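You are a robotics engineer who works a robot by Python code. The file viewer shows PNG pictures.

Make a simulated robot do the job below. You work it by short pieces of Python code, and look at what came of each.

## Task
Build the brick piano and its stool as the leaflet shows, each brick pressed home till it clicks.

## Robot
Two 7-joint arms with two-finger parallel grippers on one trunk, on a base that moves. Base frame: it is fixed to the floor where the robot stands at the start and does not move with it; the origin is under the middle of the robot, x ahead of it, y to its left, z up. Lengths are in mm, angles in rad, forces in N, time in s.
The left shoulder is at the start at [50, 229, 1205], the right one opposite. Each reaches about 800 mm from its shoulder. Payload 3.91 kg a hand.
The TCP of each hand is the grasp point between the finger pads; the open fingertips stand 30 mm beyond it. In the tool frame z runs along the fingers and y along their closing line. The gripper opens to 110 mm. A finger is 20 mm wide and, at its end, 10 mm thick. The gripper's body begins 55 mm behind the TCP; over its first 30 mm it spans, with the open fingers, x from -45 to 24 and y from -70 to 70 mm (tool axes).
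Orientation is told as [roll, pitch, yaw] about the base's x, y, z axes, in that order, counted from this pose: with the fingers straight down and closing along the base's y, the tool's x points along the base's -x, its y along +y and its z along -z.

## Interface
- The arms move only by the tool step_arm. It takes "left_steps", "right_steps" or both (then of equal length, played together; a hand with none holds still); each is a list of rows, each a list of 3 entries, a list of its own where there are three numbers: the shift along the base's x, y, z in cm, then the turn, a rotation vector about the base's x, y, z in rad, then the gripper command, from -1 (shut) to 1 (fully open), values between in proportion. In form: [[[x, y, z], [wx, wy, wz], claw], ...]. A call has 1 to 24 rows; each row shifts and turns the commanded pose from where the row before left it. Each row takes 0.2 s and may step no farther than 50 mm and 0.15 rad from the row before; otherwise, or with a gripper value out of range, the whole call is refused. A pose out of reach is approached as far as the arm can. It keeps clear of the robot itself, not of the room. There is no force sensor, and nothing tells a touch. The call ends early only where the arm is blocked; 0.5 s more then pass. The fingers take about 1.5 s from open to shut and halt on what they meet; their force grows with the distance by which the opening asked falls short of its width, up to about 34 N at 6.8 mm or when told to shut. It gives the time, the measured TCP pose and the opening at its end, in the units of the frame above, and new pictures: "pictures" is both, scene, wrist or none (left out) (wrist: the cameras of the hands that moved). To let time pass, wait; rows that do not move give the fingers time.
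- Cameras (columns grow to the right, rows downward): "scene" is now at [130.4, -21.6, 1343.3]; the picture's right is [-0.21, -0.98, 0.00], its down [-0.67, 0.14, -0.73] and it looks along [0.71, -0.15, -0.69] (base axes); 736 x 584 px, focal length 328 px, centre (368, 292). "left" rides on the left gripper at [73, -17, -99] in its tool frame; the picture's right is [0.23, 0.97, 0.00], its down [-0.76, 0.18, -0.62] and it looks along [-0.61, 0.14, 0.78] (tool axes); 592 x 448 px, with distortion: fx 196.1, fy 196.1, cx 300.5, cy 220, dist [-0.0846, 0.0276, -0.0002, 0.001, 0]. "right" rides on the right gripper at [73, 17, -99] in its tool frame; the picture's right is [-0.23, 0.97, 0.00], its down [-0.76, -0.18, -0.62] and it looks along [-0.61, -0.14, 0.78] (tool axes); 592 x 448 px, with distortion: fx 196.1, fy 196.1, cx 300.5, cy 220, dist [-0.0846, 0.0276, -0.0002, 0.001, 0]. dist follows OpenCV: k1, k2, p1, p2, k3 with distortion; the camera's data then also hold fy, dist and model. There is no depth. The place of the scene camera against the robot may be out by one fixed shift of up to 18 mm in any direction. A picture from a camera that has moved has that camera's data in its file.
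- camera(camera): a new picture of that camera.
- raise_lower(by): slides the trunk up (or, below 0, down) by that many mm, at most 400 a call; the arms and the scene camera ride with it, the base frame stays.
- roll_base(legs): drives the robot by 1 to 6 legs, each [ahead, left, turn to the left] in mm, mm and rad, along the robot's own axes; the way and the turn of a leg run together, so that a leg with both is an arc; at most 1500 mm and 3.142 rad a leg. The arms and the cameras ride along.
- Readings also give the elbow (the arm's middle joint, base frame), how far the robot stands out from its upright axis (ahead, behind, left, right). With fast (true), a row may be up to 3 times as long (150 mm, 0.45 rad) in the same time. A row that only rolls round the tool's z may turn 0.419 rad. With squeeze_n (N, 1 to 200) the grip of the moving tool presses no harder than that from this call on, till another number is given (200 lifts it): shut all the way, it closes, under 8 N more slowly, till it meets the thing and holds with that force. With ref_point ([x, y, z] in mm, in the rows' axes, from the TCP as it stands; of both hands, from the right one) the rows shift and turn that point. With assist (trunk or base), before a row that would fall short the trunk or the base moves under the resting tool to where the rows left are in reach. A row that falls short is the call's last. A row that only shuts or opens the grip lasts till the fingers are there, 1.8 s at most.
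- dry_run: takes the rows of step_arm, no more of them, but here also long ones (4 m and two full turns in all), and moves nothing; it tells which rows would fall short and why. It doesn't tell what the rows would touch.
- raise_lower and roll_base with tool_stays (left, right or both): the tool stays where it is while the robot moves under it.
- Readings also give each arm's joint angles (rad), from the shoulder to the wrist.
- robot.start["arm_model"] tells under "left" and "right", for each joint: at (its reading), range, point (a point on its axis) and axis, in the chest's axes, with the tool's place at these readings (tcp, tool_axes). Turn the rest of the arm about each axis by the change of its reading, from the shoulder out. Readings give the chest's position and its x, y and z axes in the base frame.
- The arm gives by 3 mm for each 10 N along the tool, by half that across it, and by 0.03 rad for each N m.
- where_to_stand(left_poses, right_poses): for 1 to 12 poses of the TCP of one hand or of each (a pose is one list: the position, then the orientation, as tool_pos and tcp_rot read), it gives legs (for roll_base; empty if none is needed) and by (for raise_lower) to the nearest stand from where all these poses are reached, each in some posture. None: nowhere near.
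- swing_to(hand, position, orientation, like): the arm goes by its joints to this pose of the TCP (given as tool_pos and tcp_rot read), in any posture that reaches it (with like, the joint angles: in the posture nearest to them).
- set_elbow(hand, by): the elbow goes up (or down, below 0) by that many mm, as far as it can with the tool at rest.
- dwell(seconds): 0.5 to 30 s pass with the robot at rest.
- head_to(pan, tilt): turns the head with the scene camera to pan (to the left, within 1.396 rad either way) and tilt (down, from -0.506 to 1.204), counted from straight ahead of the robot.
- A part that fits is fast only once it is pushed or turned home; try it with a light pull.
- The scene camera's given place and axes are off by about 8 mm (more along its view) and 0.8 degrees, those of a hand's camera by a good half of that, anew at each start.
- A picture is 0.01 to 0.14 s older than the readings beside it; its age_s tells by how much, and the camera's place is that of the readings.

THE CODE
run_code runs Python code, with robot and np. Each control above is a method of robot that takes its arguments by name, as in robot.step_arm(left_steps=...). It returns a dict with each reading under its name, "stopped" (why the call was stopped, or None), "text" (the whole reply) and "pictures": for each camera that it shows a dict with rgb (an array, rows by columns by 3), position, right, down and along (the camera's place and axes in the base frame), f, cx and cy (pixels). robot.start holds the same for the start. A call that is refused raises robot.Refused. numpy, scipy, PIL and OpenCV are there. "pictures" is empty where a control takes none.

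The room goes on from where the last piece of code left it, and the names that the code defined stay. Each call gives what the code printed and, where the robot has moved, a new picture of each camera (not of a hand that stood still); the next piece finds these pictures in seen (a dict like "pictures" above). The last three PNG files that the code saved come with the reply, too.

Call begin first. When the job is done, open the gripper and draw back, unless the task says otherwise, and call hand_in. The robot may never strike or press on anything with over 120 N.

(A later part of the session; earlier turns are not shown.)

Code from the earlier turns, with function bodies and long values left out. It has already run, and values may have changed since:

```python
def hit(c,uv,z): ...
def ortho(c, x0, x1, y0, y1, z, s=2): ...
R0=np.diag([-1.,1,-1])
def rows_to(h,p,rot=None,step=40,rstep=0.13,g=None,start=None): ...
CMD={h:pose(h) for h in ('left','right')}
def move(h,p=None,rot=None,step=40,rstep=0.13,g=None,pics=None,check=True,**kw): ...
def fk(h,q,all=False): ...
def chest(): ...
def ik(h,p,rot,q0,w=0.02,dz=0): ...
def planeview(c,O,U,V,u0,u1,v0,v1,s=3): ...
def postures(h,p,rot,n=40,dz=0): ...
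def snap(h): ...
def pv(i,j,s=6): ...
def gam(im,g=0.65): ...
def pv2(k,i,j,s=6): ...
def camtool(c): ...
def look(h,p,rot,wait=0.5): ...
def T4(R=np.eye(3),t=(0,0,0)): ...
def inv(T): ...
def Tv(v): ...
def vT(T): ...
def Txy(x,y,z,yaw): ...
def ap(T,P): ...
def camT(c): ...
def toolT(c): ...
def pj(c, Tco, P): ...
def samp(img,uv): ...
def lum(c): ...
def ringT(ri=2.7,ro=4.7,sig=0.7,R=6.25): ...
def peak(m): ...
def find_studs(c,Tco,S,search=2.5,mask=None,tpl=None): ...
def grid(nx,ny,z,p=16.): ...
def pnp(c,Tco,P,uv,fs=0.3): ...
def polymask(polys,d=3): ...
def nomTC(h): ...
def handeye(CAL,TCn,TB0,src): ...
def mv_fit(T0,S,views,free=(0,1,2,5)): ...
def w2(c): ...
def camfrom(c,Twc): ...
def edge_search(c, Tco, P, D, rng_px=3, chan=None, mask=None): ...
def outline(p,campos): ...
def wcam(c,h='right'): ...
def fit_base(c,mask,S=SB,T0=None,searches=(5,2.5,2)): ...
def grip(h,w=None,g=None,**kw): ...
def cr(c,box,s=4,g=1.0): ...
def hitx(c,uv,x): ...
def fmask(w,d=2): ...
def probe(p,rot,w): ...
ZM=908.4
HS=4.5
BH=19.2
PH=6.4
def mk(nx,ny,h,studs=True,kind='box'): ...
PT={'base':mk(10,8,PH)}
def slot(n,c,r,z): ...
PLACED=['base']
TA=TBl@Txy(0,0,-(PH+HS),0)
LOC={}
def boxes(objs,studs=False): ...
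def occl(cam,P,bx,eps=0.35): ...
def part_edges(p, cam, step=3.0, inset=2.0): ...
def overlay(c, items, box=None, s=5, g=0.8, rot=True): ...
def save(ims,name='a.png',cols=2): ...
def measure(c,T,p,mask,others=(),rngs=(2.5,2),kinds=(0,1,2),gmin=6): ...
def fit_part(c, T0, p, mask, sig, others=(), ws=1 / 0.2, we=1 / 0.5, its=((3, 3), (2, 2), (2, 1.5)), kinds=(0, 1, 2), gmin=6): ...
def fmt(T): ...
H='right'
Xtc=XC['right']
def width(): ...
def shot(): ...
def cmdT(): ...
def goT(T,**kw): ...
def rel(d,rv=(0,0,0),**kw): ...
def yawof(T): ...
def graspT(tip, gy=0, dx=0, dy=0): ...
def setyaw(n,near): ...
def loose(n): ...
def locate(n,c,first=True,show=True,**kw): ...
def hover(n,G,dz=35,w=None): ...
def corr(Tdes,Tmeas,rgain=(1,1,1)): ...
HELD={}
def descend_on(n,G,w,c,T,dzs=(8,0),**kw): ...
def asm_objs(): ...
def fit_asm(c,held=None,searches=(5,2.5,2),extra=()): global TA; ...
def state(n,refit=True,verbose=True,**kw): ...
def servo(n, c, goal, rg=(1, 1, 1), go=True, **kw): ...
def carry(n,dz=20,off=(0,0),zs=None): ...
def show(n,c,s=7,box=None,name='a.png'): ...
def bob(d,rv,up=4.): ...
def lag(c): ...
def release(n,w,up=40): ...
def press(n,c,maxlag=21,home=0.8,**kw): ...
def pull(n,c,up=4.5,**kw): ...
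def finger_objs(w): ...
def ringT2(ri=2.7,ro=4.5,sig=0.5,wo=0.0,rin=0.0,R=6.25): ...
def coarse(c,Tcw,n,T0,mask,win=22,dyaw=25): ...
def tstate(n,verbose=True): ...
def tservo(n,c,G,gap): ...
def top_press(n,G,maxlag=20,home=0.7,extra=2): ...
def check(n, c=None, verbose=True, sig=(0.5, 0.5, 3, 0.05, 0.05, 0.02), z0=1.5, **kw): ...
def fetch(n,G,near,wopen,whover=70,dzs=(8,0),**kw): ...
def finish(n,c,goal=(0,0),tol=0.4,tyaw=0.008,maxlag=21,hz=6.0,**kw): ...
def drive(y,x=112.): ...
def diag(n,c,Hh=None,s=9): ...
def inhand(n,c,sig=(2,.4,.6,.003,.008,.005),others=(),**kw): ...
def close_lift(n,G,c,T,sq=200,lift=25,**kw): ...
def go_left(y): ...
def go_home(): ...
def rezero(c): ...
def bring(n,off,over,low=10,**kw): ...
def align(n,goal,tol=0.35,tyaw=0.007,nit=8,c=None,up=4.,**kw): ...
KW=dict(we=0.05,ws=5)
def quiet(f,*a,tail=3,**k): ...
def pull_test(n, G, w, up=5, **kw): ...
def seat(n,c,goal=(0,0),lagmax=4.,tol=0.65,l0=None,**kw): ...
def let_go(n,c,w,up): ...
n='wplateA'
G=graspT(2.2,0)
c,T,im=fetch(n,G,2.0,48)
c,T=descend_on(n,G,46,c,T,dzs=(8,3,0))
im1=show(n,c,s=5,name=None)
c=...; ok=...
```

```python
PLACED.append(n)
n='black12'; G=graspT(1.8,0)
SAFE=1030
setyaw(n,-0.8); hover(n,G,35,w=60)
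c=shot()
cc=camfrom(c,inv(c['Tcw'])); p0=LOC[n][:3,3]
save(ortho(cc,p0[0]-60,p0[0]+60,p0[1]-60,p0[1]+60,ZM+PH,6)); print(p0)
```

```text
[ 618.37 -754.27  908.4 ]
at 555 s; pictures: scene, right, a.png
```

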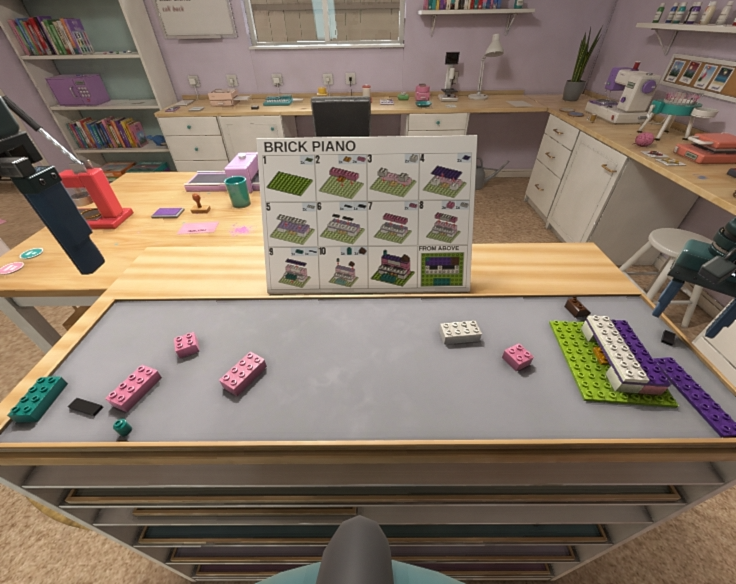

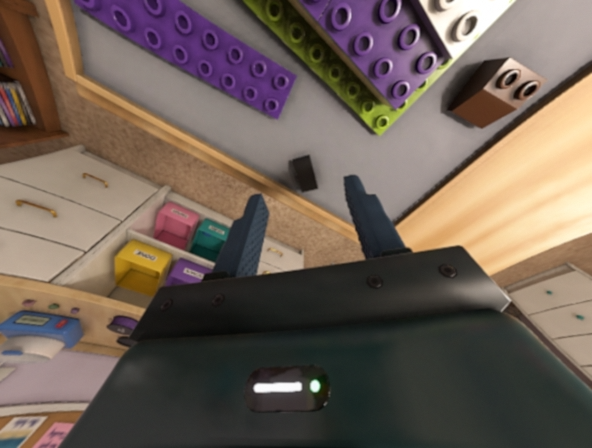

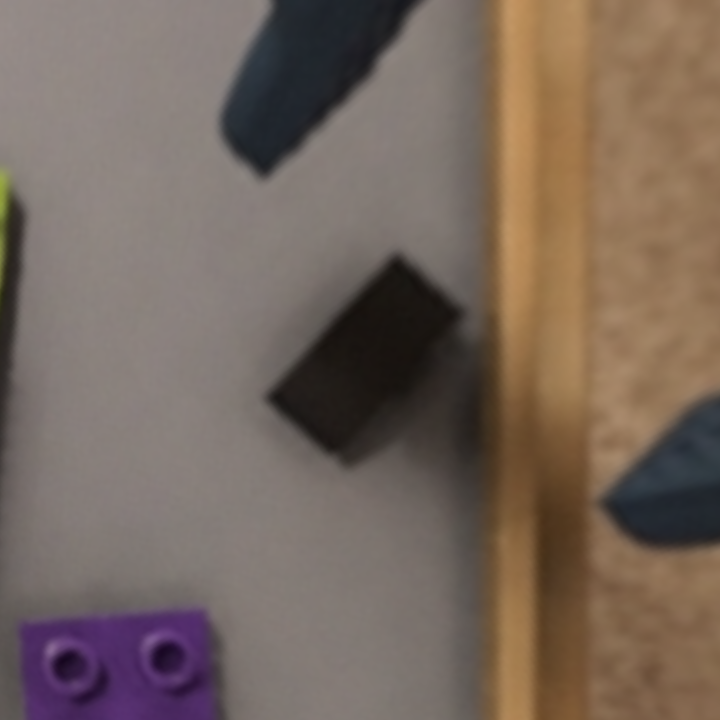

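```python
LOC[n]=Txy(619.9,-755.8,ZM,np.radians(-41.6))
TK=dict(kinds=(0,1,2),gmin=10)
T=locate(n,c,False,**TK); im=overlay(c,[(T,PT[n],(0,255,255))],s=6)
G=graspT(1.8,0,dx=-3.5)
c,T=descend_on(n,G,40,c,T,dzs=(18,12),**TK)
im2=overlay(c,[(T,PT[n],(0,255,255))],s=6)
print(fmt(LOC[n]))
cc=camfrom(c,inv(c['Tcw']))
save([im,im2,ortho(cc,560,680,-815,-695,ZM,6)])
```

```text
black12 at [619.54 -755.74 908.04 | -1 -0 -733] score 0.00 {'ns': 0, 'es': 0, 'ne': 39, 'ee': 0.35}
 dz 18 tool in part [-5.02 -0.59 50.82 | -1 -2 -0] read z 958.6
 dz 12 tool in part [-3.84 0.87 43.81 | -2 1 -14] read z 951.5
[619.04 -756.73 908.40 | 0 0 -723]
at 557 s; pictures: scene, right, a.png
```

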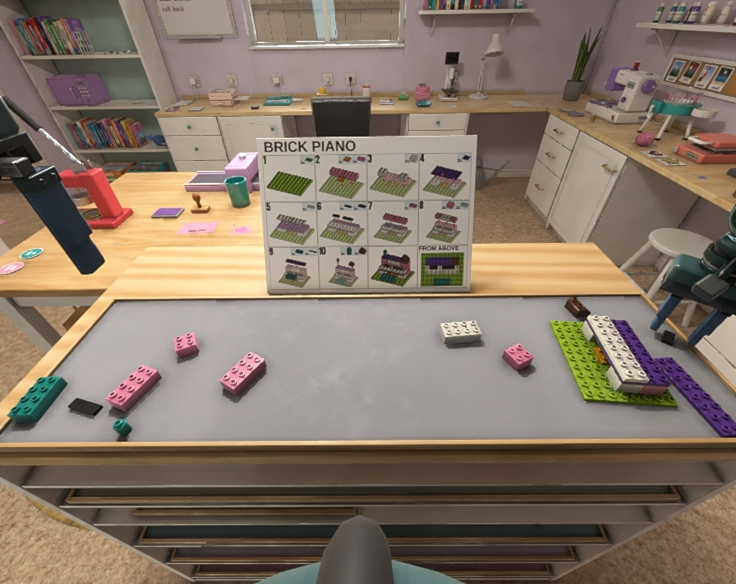

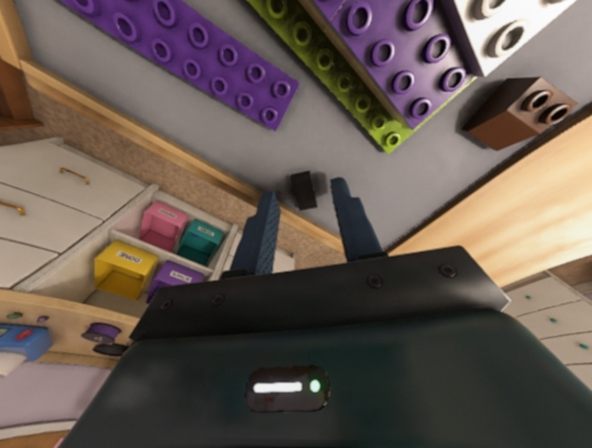

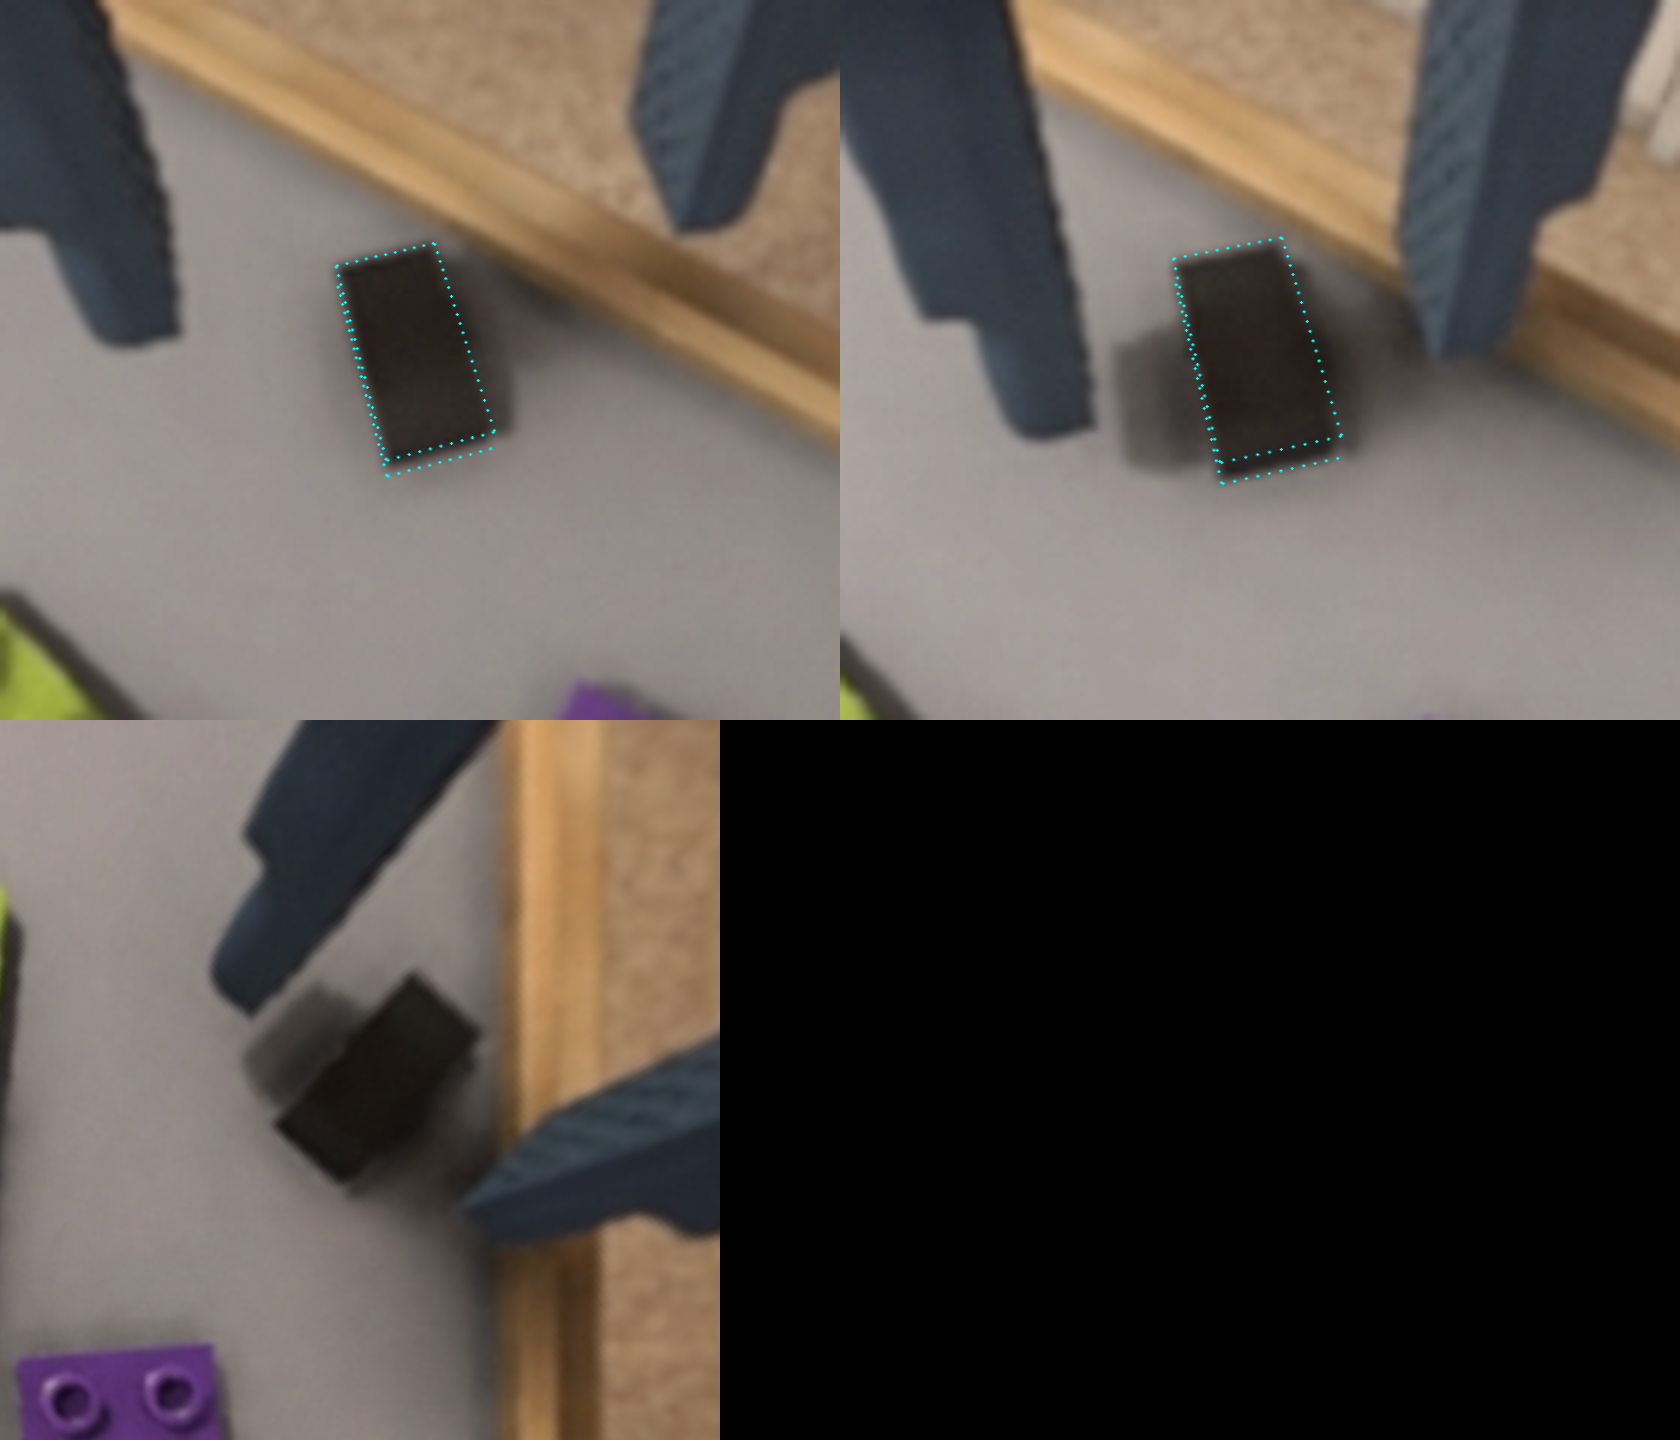

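```python
_pe0=part_edges
def part_edges(p,cam,step=3.0,inset=2.0):
    P,D,K=_pe0(p,cam,step if not p.get('sil') else min(step,2.0),inset)
    if p.get('sil'):
        inner=(K==0)&(((np.abs(P[:,0])>p['hx']-1e-6)&(np.sign(P[:,0])*cam[0]>p['hx']+4))|((np.abs(P[:,1])>p['hy']-1e-6)&(np.sign(P[:,1])*cam[1]>p['hy']+4)))
        P,D,K=P[~inner],D[~inner],K[~inner]
    return P,D,K
PT['black12']['sil']=PT['black13']['sil']=True
T=locate(n,c,False,**TK)
G=graspT(1.8,0,dx=-4.5,dy=0.5)
c,T=descend_on(n,G,30,c,T,dzs=(9,),**TK)
W=inv(c['Tcw'])@T; D=Txy(W[0,3],W[1,3],ZM,yawof(W))@G
grip(H,22); D[2,3]+=3.5
d,rv=corr(D,c['Tw']); rel(d,rv*[1,1,0.5],step=3); c=shot(); print(fmt(inv(LOC[n])@c['Tw']@inv(T4(R0))),lag(c))
rel([0,0,-(c['Tw'][2,3]-ZM-31.8)],step=2); c=shot(); print(fmt(inv(LOC[n])@c['Tw']@inv(T4(R0))),lag(c))
T=c['Tcw']@LOC[n]
save(overlay(c,[(T,PT[n],(0,255,255))],s=7))
```

```text
black12 at [619.01 -756.91 907.33 | -0 1 -724] score 0.00 {'ns': 0, 'es': 0, 'ne': 31, 'ee': 0.36}
 dz 9 tool in part [-4.01 0.91 40.12 | 3 3 21] read z 947.6
[-5.78 1.12 35.11 | -2 -1 14] 0.49387097575845473
[-3.71 -0.37 31.02 | -0 -2 12] -0.28897646661664567
at 560 s; pictures: scene, right, a.png
```

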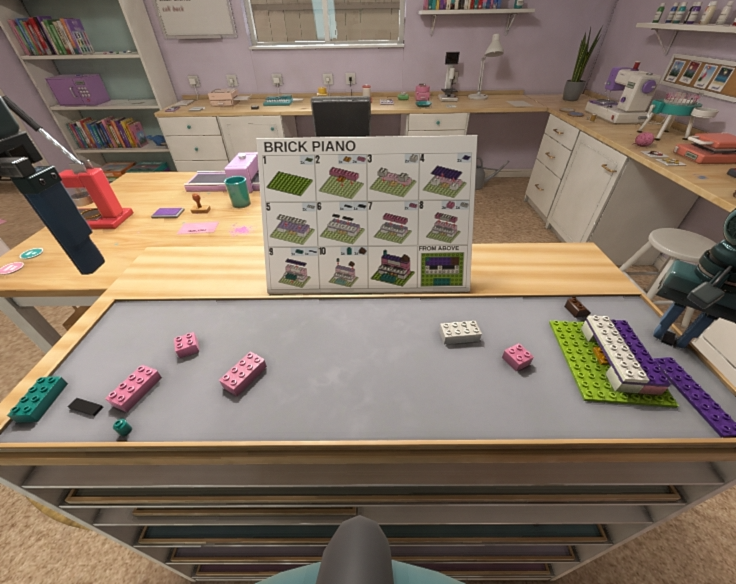

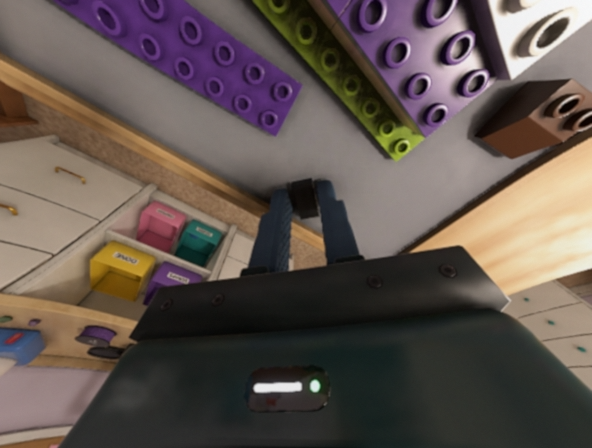

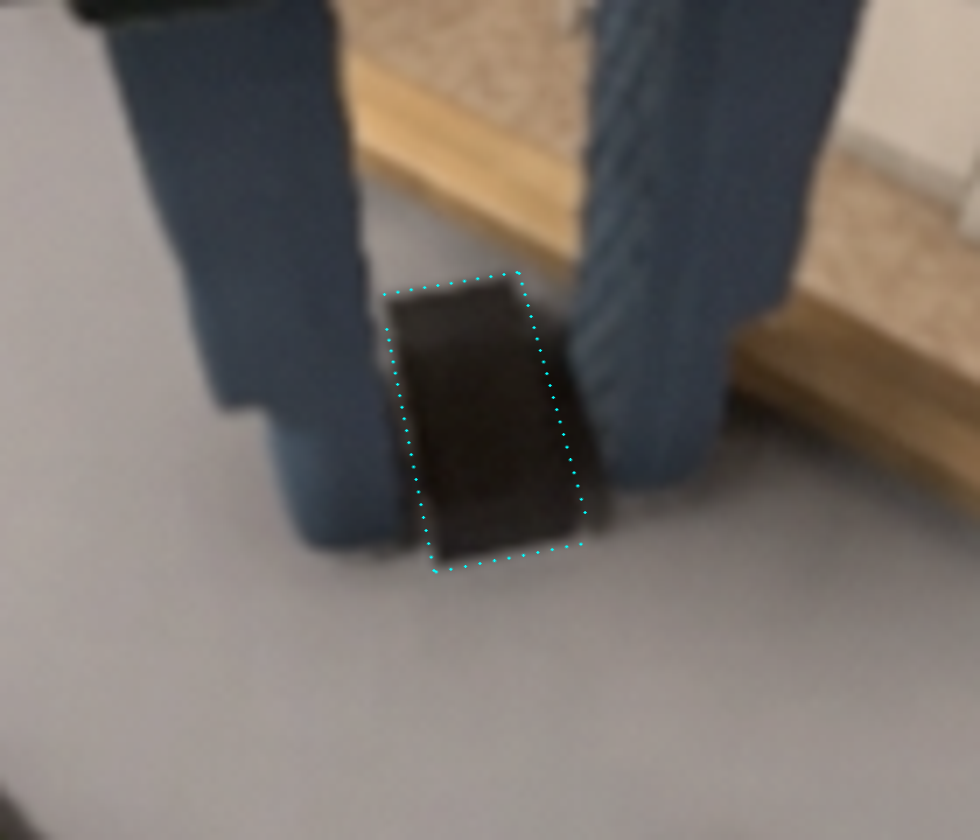

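```python
rel([0,0,1.0]); c=shot(); print(c['Tw'][2,3]-ZM)
grip(H,g=-1); c1=shot(); print(width(),c1['Tw'][2,3]-ZM)
TA_keep=TA.copy()
try:
    Ta,inf=fit_asm(c1); print(inf,'tool z by model',(inv(Ta)@inv(Xtc))[2,3])
except Exception as e: print(e)
TA=TA_keep
zt=0.5*(c['Tw'][2,3]+c1['Tw'][2,3])-ZM
rel([0,0,25],step=8); rel([0,0,60],step=20)
move(H,[540,-330,1000],[0,0,0]) if False else None
c=shot()
HELD[n]=inv(Txy(-4,0.2,zt,0)@T4(R0))
def linear(c):
    d=dict(c); d['f32']=(255*(c['rgb'].astype(np.float32)/255)**2.2*2.0).astype(np.float32); return d
for cc in (c,linear(c)):
    Hh,inf=inhand(n,cc,sig=(2,.1,.05,.001,.002,.002),gmin=8); print(fmt(inv(Hh)@inv(T4(R0))),inf)
c['Hh']=Hh
save(diag(n,linear(c),s=9))
```

```text
32.49264031146845
14.9 32.647469679623896
{'n': 12, 'e': 0.26, 'W': '[575.93 -623.93 908.05 | -2 2 -99]'} tool z by model 32.86493807190621
[-4.06 0.09 32.58 | 0 -0 -0] {'ns': 0, 'es': 0, 'ne': 31, 'ee': 0.51}
[-3.78 0.17 32.58 | 0 -0 -0] {'ns': 0, 'es': 0, 'ne': 22, 'ee': 0.23}
at 564 s; pictures: scene, right, a.png
```

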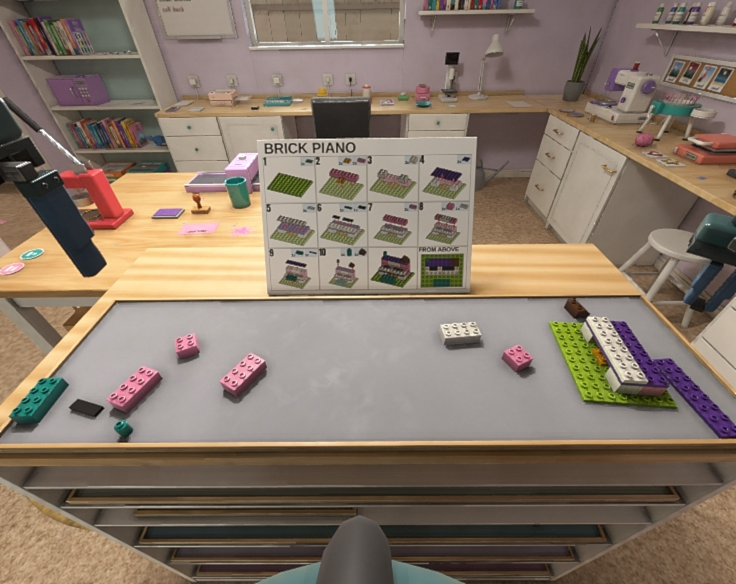

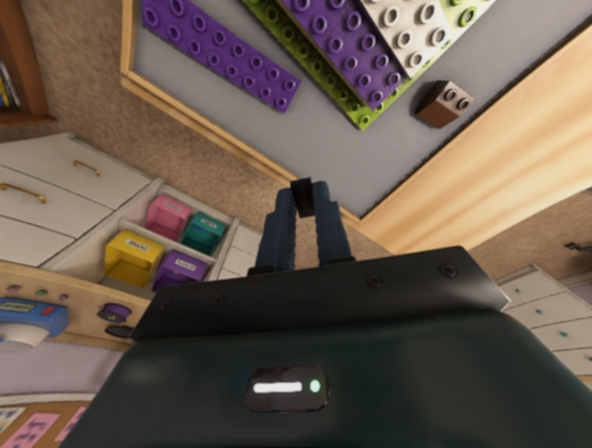

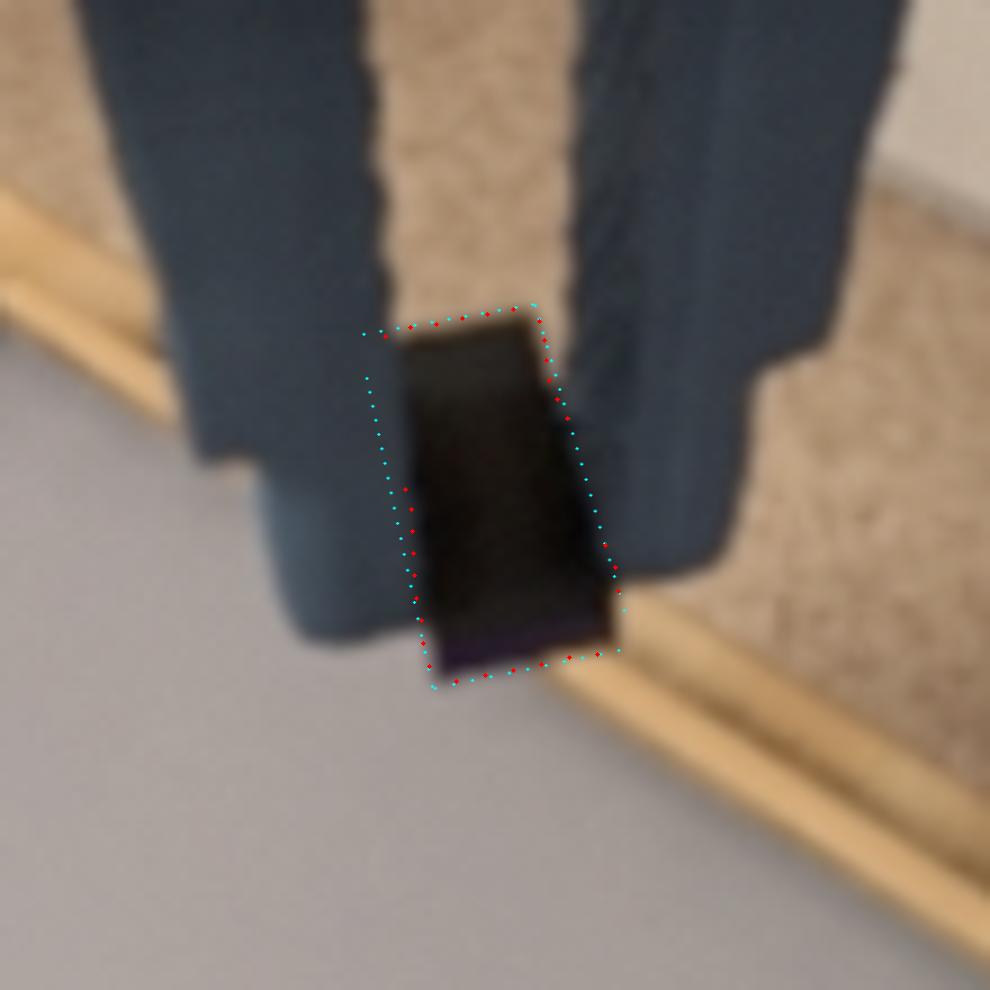

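```python
HELD[n]=inv(Txy(-3.85,0.15,32.7,0)@T4(R0))
NR=dict(refit=False)
c=bring(n,(0,0),12,low=12,**NR)
c,ok=align(n,(0,0,6.0),tol=0.5,tyaw=0.015,c=c,nit=5,**NR); print(ok)
c=seat(n,c,(0,0),lagmax=3.0,**NR)
show(n,c,s=8)
```

```text
E [1.22 -0.44 17.52 | -19 0 -16] | hand [-3.85 0.15 32.70 | 0 0 0] | lag 0.2 | asm 51 0.14 [577.26 -622.78 909.14 | 1 3 -104] None
E [0.33 -0.51 11.87 | -2 1 2] | hand [-3.85 0.15 32.70 | 0 0 0] | lag -2.1 | asm 51 0.15 [576.43 -623.36 907.07 | 1 3 -104] None
E [-0.71 -1.08 6.60 | -3 2 1] | hand [-3.85 0.15 32.70 | 0 0 0] | lag 2.8 | asm 51 0.16 [576.89 -623.20 908.22 | 1 3 -103] None
E [0.22 0.50 7.18 | -2 2 2] | hand [-3.85 0.15 32.70 | 0 0 0] | lag 3.2 | asm 50 0.15 [576.92 -622.15 907.41 | 2 2 -104] None
E [-0.13 0.53 5.57 | -2 2 2] | hand [-3.85 0.15 32.70 | 0 0 0] | lag 3.1 | asm 50 0.14 [577.21 -623.14 907.78 | 1 3 -104] None
E [-0.19 -1.15 6.01 | -2 2 1] | hand [-3.85 0.15 32.70 | 0 0 0] | lag 3.7 | asm 51 0.15 [577.22 -622.94 908.38 | 1 4 -103] None
E [0.69 -0.57 6.04 | -2 2 1] | hand [-3.85 0.15 32.70 | 0 0 0] | lag 3.1 | asm 49 0.15 [577.60 -622.82 907.69 | -0 2 -102] None
False
E [-0.25 -0.46 5.93 | -3 1 2] | hand [-3.85 0.15 32.70 | 0 0 0] | lag 3.9 | asm 50 0.13 [576.86 -622.84 908.27 | 3 2 -102] None
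E [-0.45 -0.06 4.56 | -3 1 0] | hand [-3.85 0.15 32.70 | 0 0 0] | lag 3.2 | asm 50 0.14 [576.99 -623.70 907.68 | 0 3 -101] None
E [-0.45 -0.06 4.21 | -3 1 -0] | hand [-3.85 0.15 32.70 | 0 0 0] | lag 4.1 | asm 50 0.16 [577.00 -623.57 907.65 | 1 3 -101] None
at 575 s; pictures: scene, right, a.png
```

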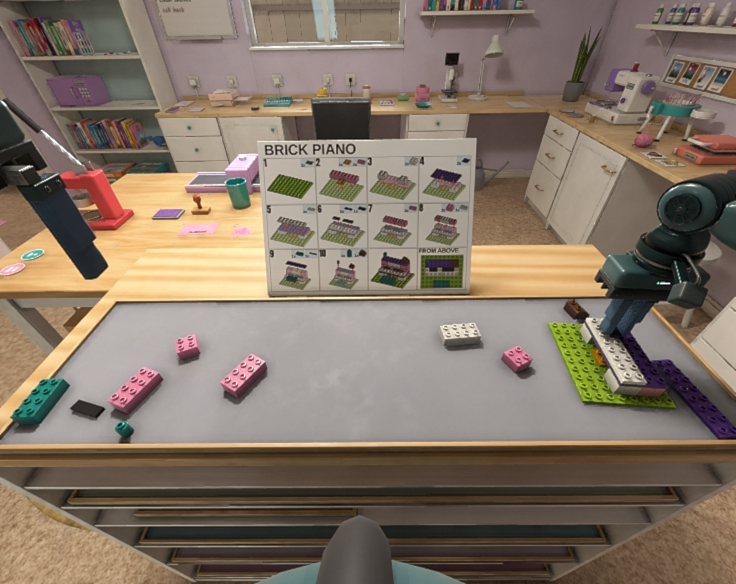

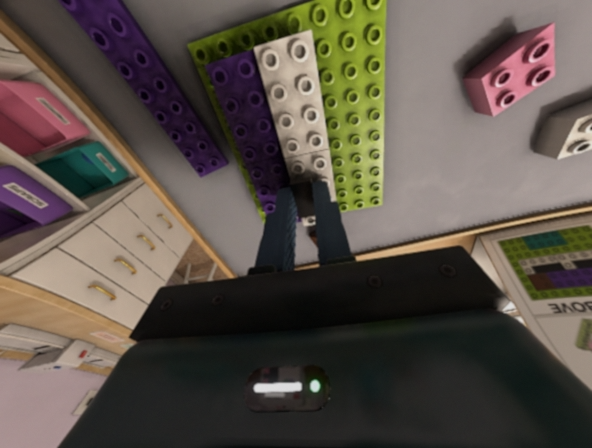

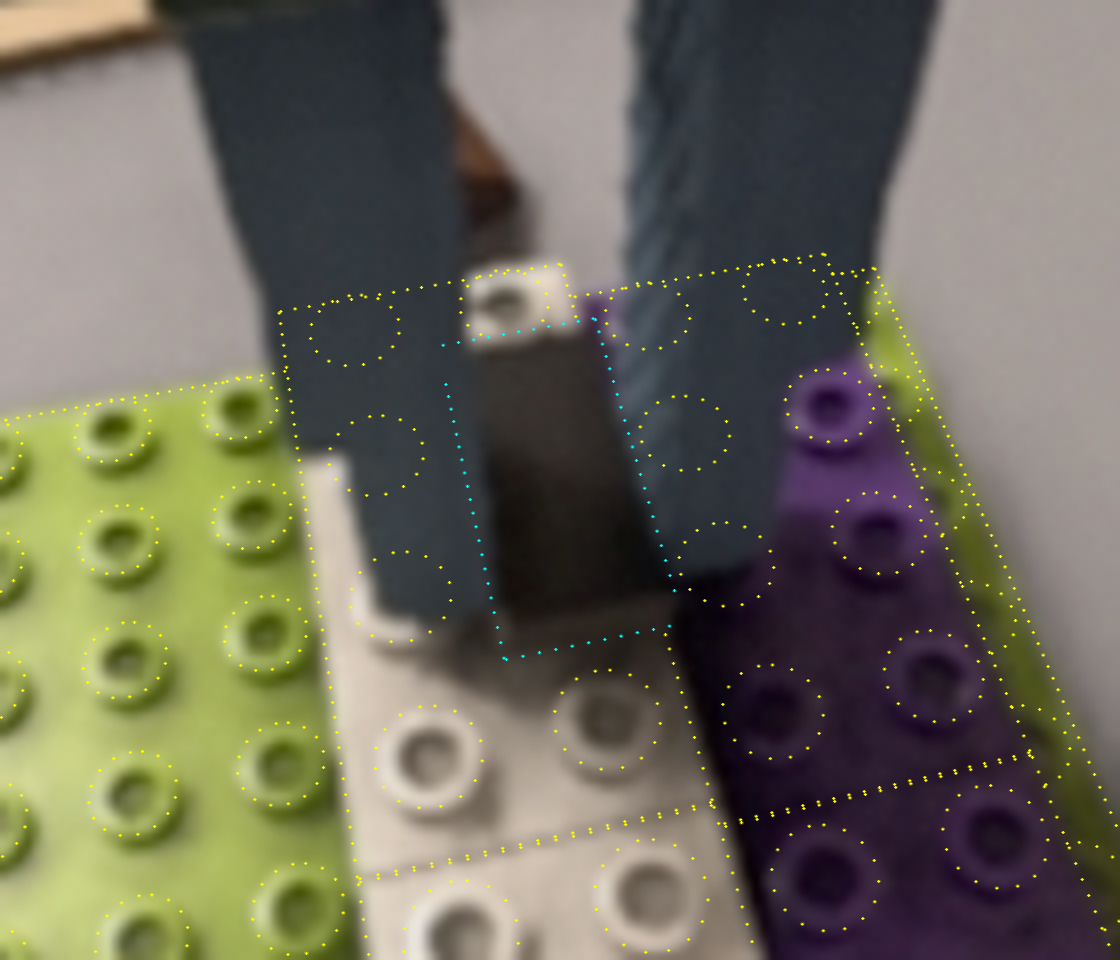

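```python
p,r_=CMD[H]; CMD[H]=(p+[0,0,2.3],r_)
for k in range(3):
    rel([0,0,-1.2]); c=state(n,**NR)
    if c['E'][2,3]<3.1: break
c['l0']=1.0
show(n,c,s=8)
```

```text
E [-0.45 -0.07 3.82 | -3 -0 -0] | hand [-3.85 0.15 32.70 | 0 0 0] | lag 3.3 | asm 50 0.13 [576.93 -623.69 908.33 | 1 4 -101] None
E [-0.42 -0.05 1.59 | -3 -0 -0] | hand [-3.85 0.15 32.70 | 0 0 0] | lag 3.0 | asm 49 0.12 [576.78 -622.48 909.06 | 1 2 -101] None
at 576 s; pictures: scene, a.png
```

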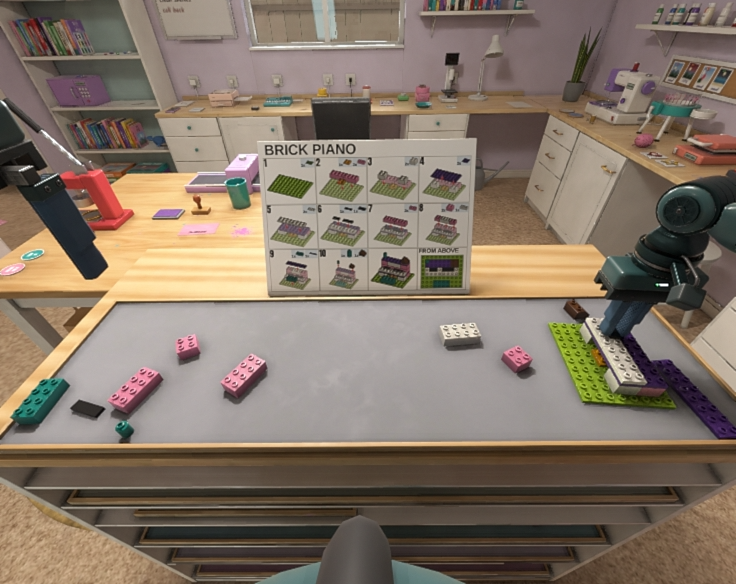

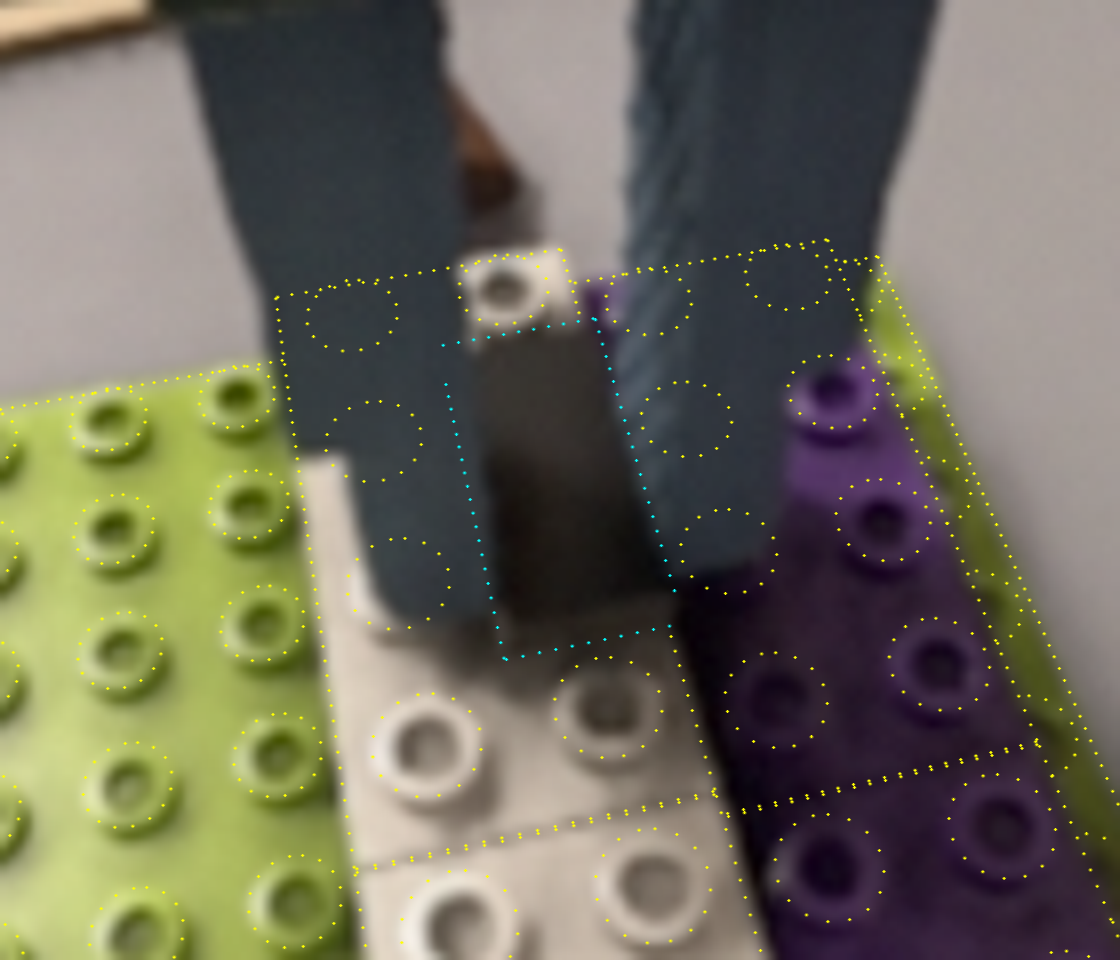

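```python
rel([0,0,2.2]); grip(H,21); rel([0,0,14],step=4); grip(H,0)
c,ok=top_press(n,graspT(0,0),maxlag=10,extra=4,home=0.6); print('home',ok)
grip(H,60); rel([0,0,10]); c=shot(); c=check(n,linear(c),z0=0.3,sig=(.3,.3,3,.01,.01,.02)); show(n,c,s=8)
```

```text
tool [-5.69 1.46 48.90 | -2 -1 -0] gap 12.50 | lag 0.5 | asm 54 0.13 [579.05 -623.33 908.13 | 0 2 -100]
tool [-0.46 -1.65 45.51 | -2 0 -1] gap 9.11 | lag 0.7 | asm 51 0.15 [579.30 -623.31 908.25 | 1 2 -100]
tool [-0.40 -0.07 41.90 | -2 -1 -1] gap 5.50 | lag 0.9 | asm 50 0.14 [578.39 -624.05 908.49 | 2 3 -101]
tool [-0.36 0.24 39.28 | -2 -1 -1] gap 2.88 | lag 1.1 | asm 50 0.14 [578.09 -623.31 908.31 | 2 4 -101]
tool [-0.29 -0.10 36.87 | -1 -1 -0] gap 0.47 | lag 0.7 | asm 50 0.14 [578.03 -623.85 907.32 | 1 2 -100]
tool [-0.35 -0.06 36.34 | -1 -3 -1] gap -0.06 | lag 3.5 | asm 50 0.14 [578.52 -623.35 907.65 | 1 4 -100]
tool [-0.38 -0.02 36.28 | -2 -4 -1] gap -0.12 | lag 7.4 | asm 50 0.14 [578.58 -623.32 907.62 | 1 4 -100]
home True
check black12 [0.04 -0.38 -0.27 | -3 -0 -7] {'ns': 0, 'es': 0, 'ne': 24, 'ee': 0.19} 50 0.14
at 587 s; pictures: scene, right, a.png
```

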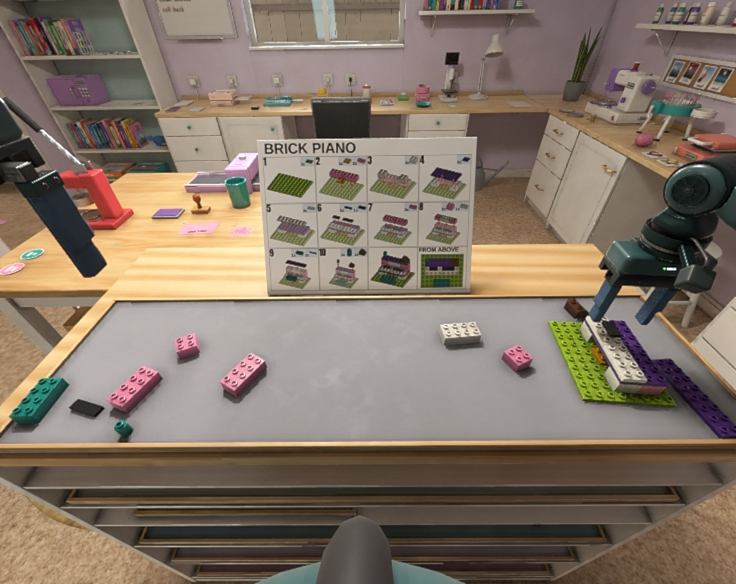

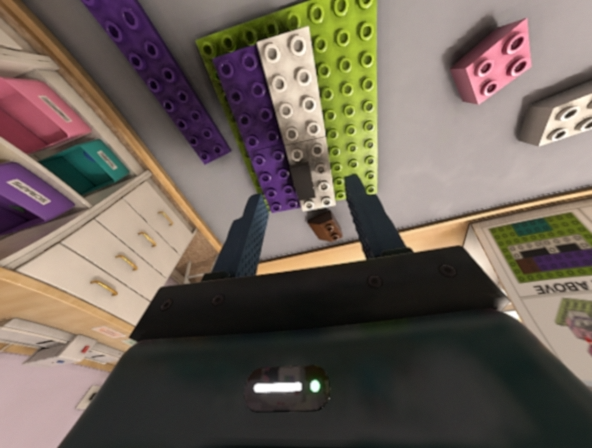

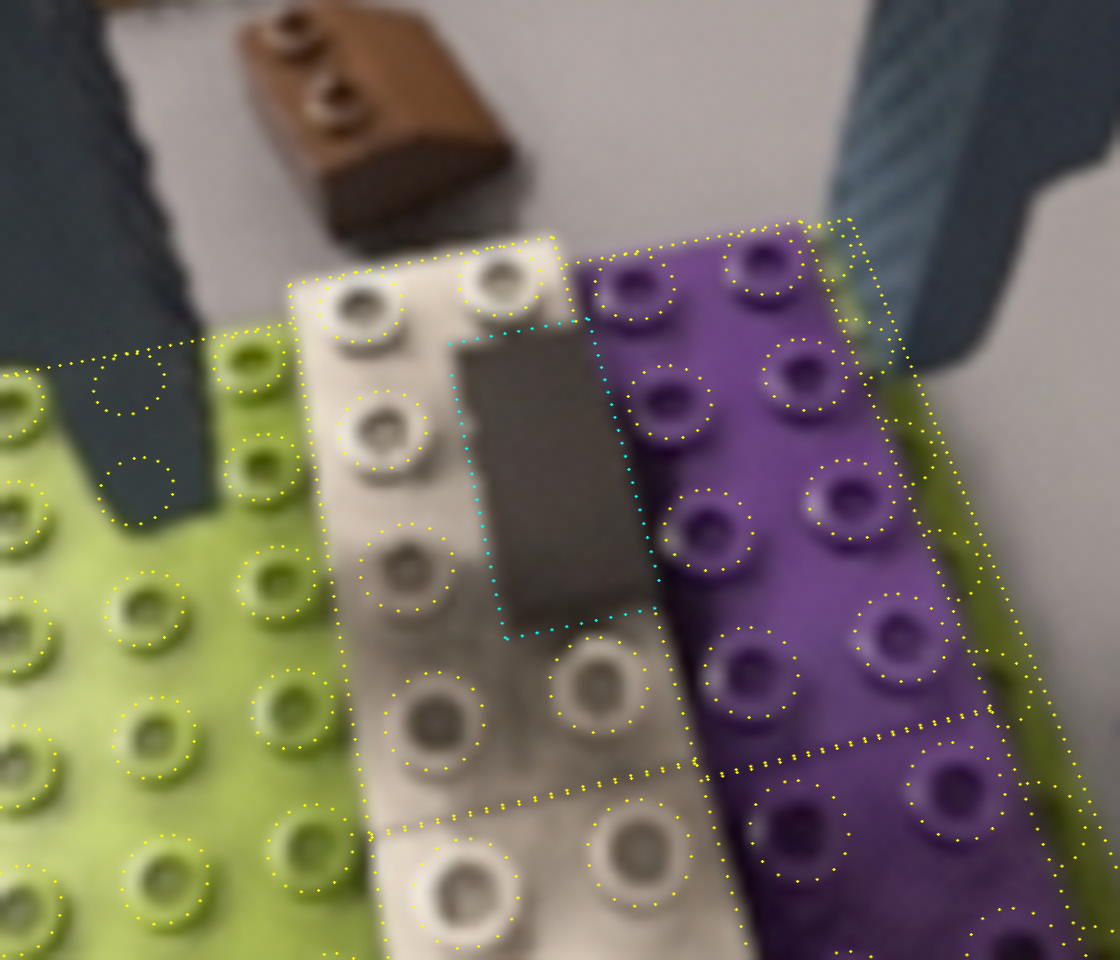

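```python
PLACED.append(n); SAFE=1000
go_left(170)
n='black13'; G=graspT(2.3,0)
setyaw(n,1.36); hover(n,G,35,w=60)
c=shot()
cc=camfrom(c,inv(c['Tcw'])); p0=LOC[n][:3,3]
save(ortho(cc,p0[0]-60,p0[0]+60,p0[1]-60,p0[1]+60,ZM+PH,6)); print(p0)
for m in ('pinkB','teal24'): locate(m,c)
```

```text
base at [115.9, 179.8, 0.004]
[499.54 179.26 908.4 ]
pinkB at [530.05 118.20 907.82 | -1 2 -363] score 0.18 {'ns': 8, 'es': 0.11, 'ne': 78, 'ee': 0.15}
teal24 at [513.39 251.42 907.53 | 3 2 17] score 0.26 {'ns': 8, 'es': 0.15, 'ne': 78, 'ee': 0.35}
at 597 s; pictures: scene, right, left, a.png
```

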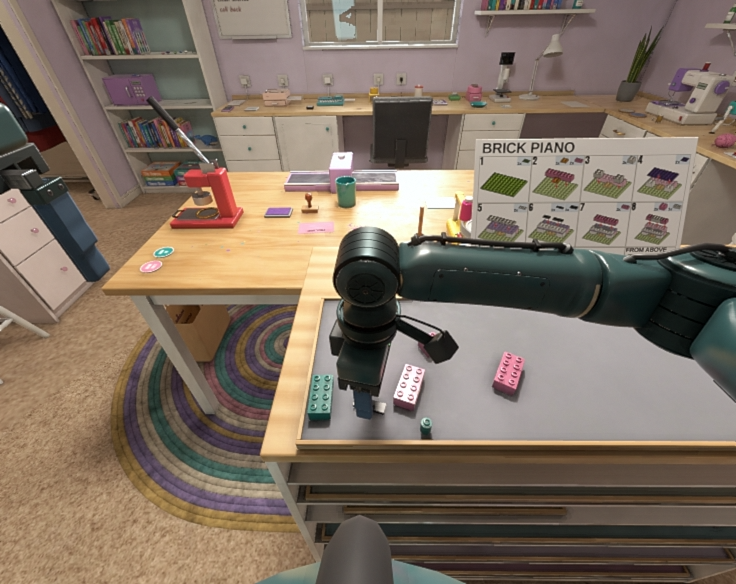

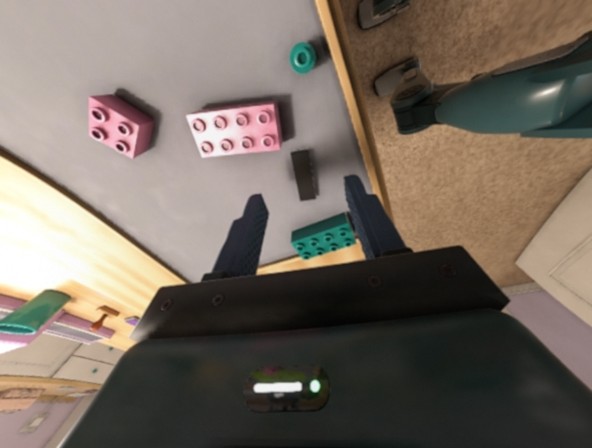

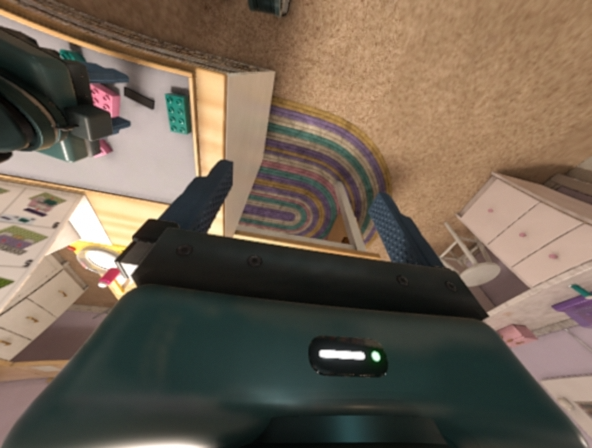

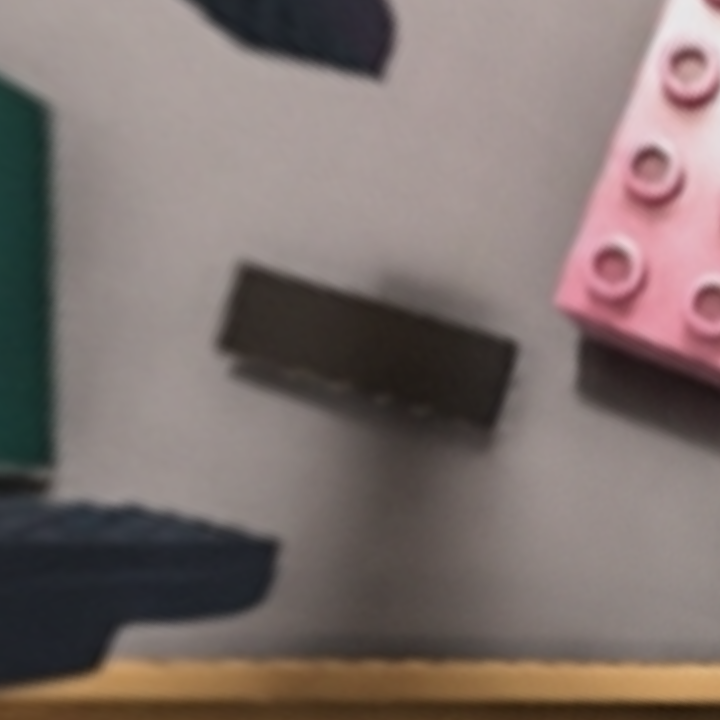

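```python
cy=hit(cc,(303,57),ZM+BH+HS)[0]; LOC['cyl']=Txy(cy[0],cy[1],ZM,0); print('cyl',cy)
LOC[n]=Txy(502.0,178.8,ZM,np.radians(73.5))
_shot0=shot; LIN=[False]
def shot():
    c=_shot0(); return linear(c) if LIN[0] else c
LIN[0]=True; c=linear(c)
T=locate(n,c,False,**TK); im=overlay(c,[(T,PT[n],(0,255,255))],s=5)
c,T=descend_on(n,G,34,c,T,dzs=(9,3,0),**TK)
zs=[c['Tw'][2,3]-ZM]; Pp=inv(T)@inv(Xtc)
grip(H,g=-1); c1=shot(); zs.append(c1['Tw'][2,3]-ZM); print(width(),zs)
rel([0,0,25],step=8); rel([0,0,40],step=20); c=shot()
HELD[n]=inv(Txy(Pp[0,3],0.15,np.mean(zs+[Pp[2,3]]),0)@T4(R0))
for sz in (.05,1.5):
    Hh,inf=inhand(n,c,sig=(2,.1,sz,.001,.002,.002),gmin=8); print(fmt(inv(Hh)@inv(T4(R0))),inf)
c['Hh']=Hh
save([im,diag(n,c,s=6)])
```

```text
cyl [465.72 101.09 932.1 ]
black13 at [502.61 179.31 907.96 | -0 0 1284] score 0.00 {'ns': 0, 'es': 0, 'ne': 39, 'ee': 0.11}
 dz 9 tool in part [0.86 0.58 42.60 | -2 5 5] read z 950.7
 dz 3 tool in part [0.62 0.45 34.97 | 1 -3 -7] read z 943.0
 dz 0 tool in part [-1.17 1.01 32.33 | -1 -4 2] read z 940.5
14.7 [np.float64(32.07863791795023), np.float64(31.978024161387907)]
[-1.12 0.17 32.13 | 0 -0 -0] {'ns': 0, 'es': 0, 'ne': 29, 'ee': 0.14}
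[-1.27 0.20 32.51 | 0 -0 -0] {'ns': 0, 'es': 0, 'ne': 29, 'ee': 0.13}
at 602 s; pictures: scene, right, a.png
```

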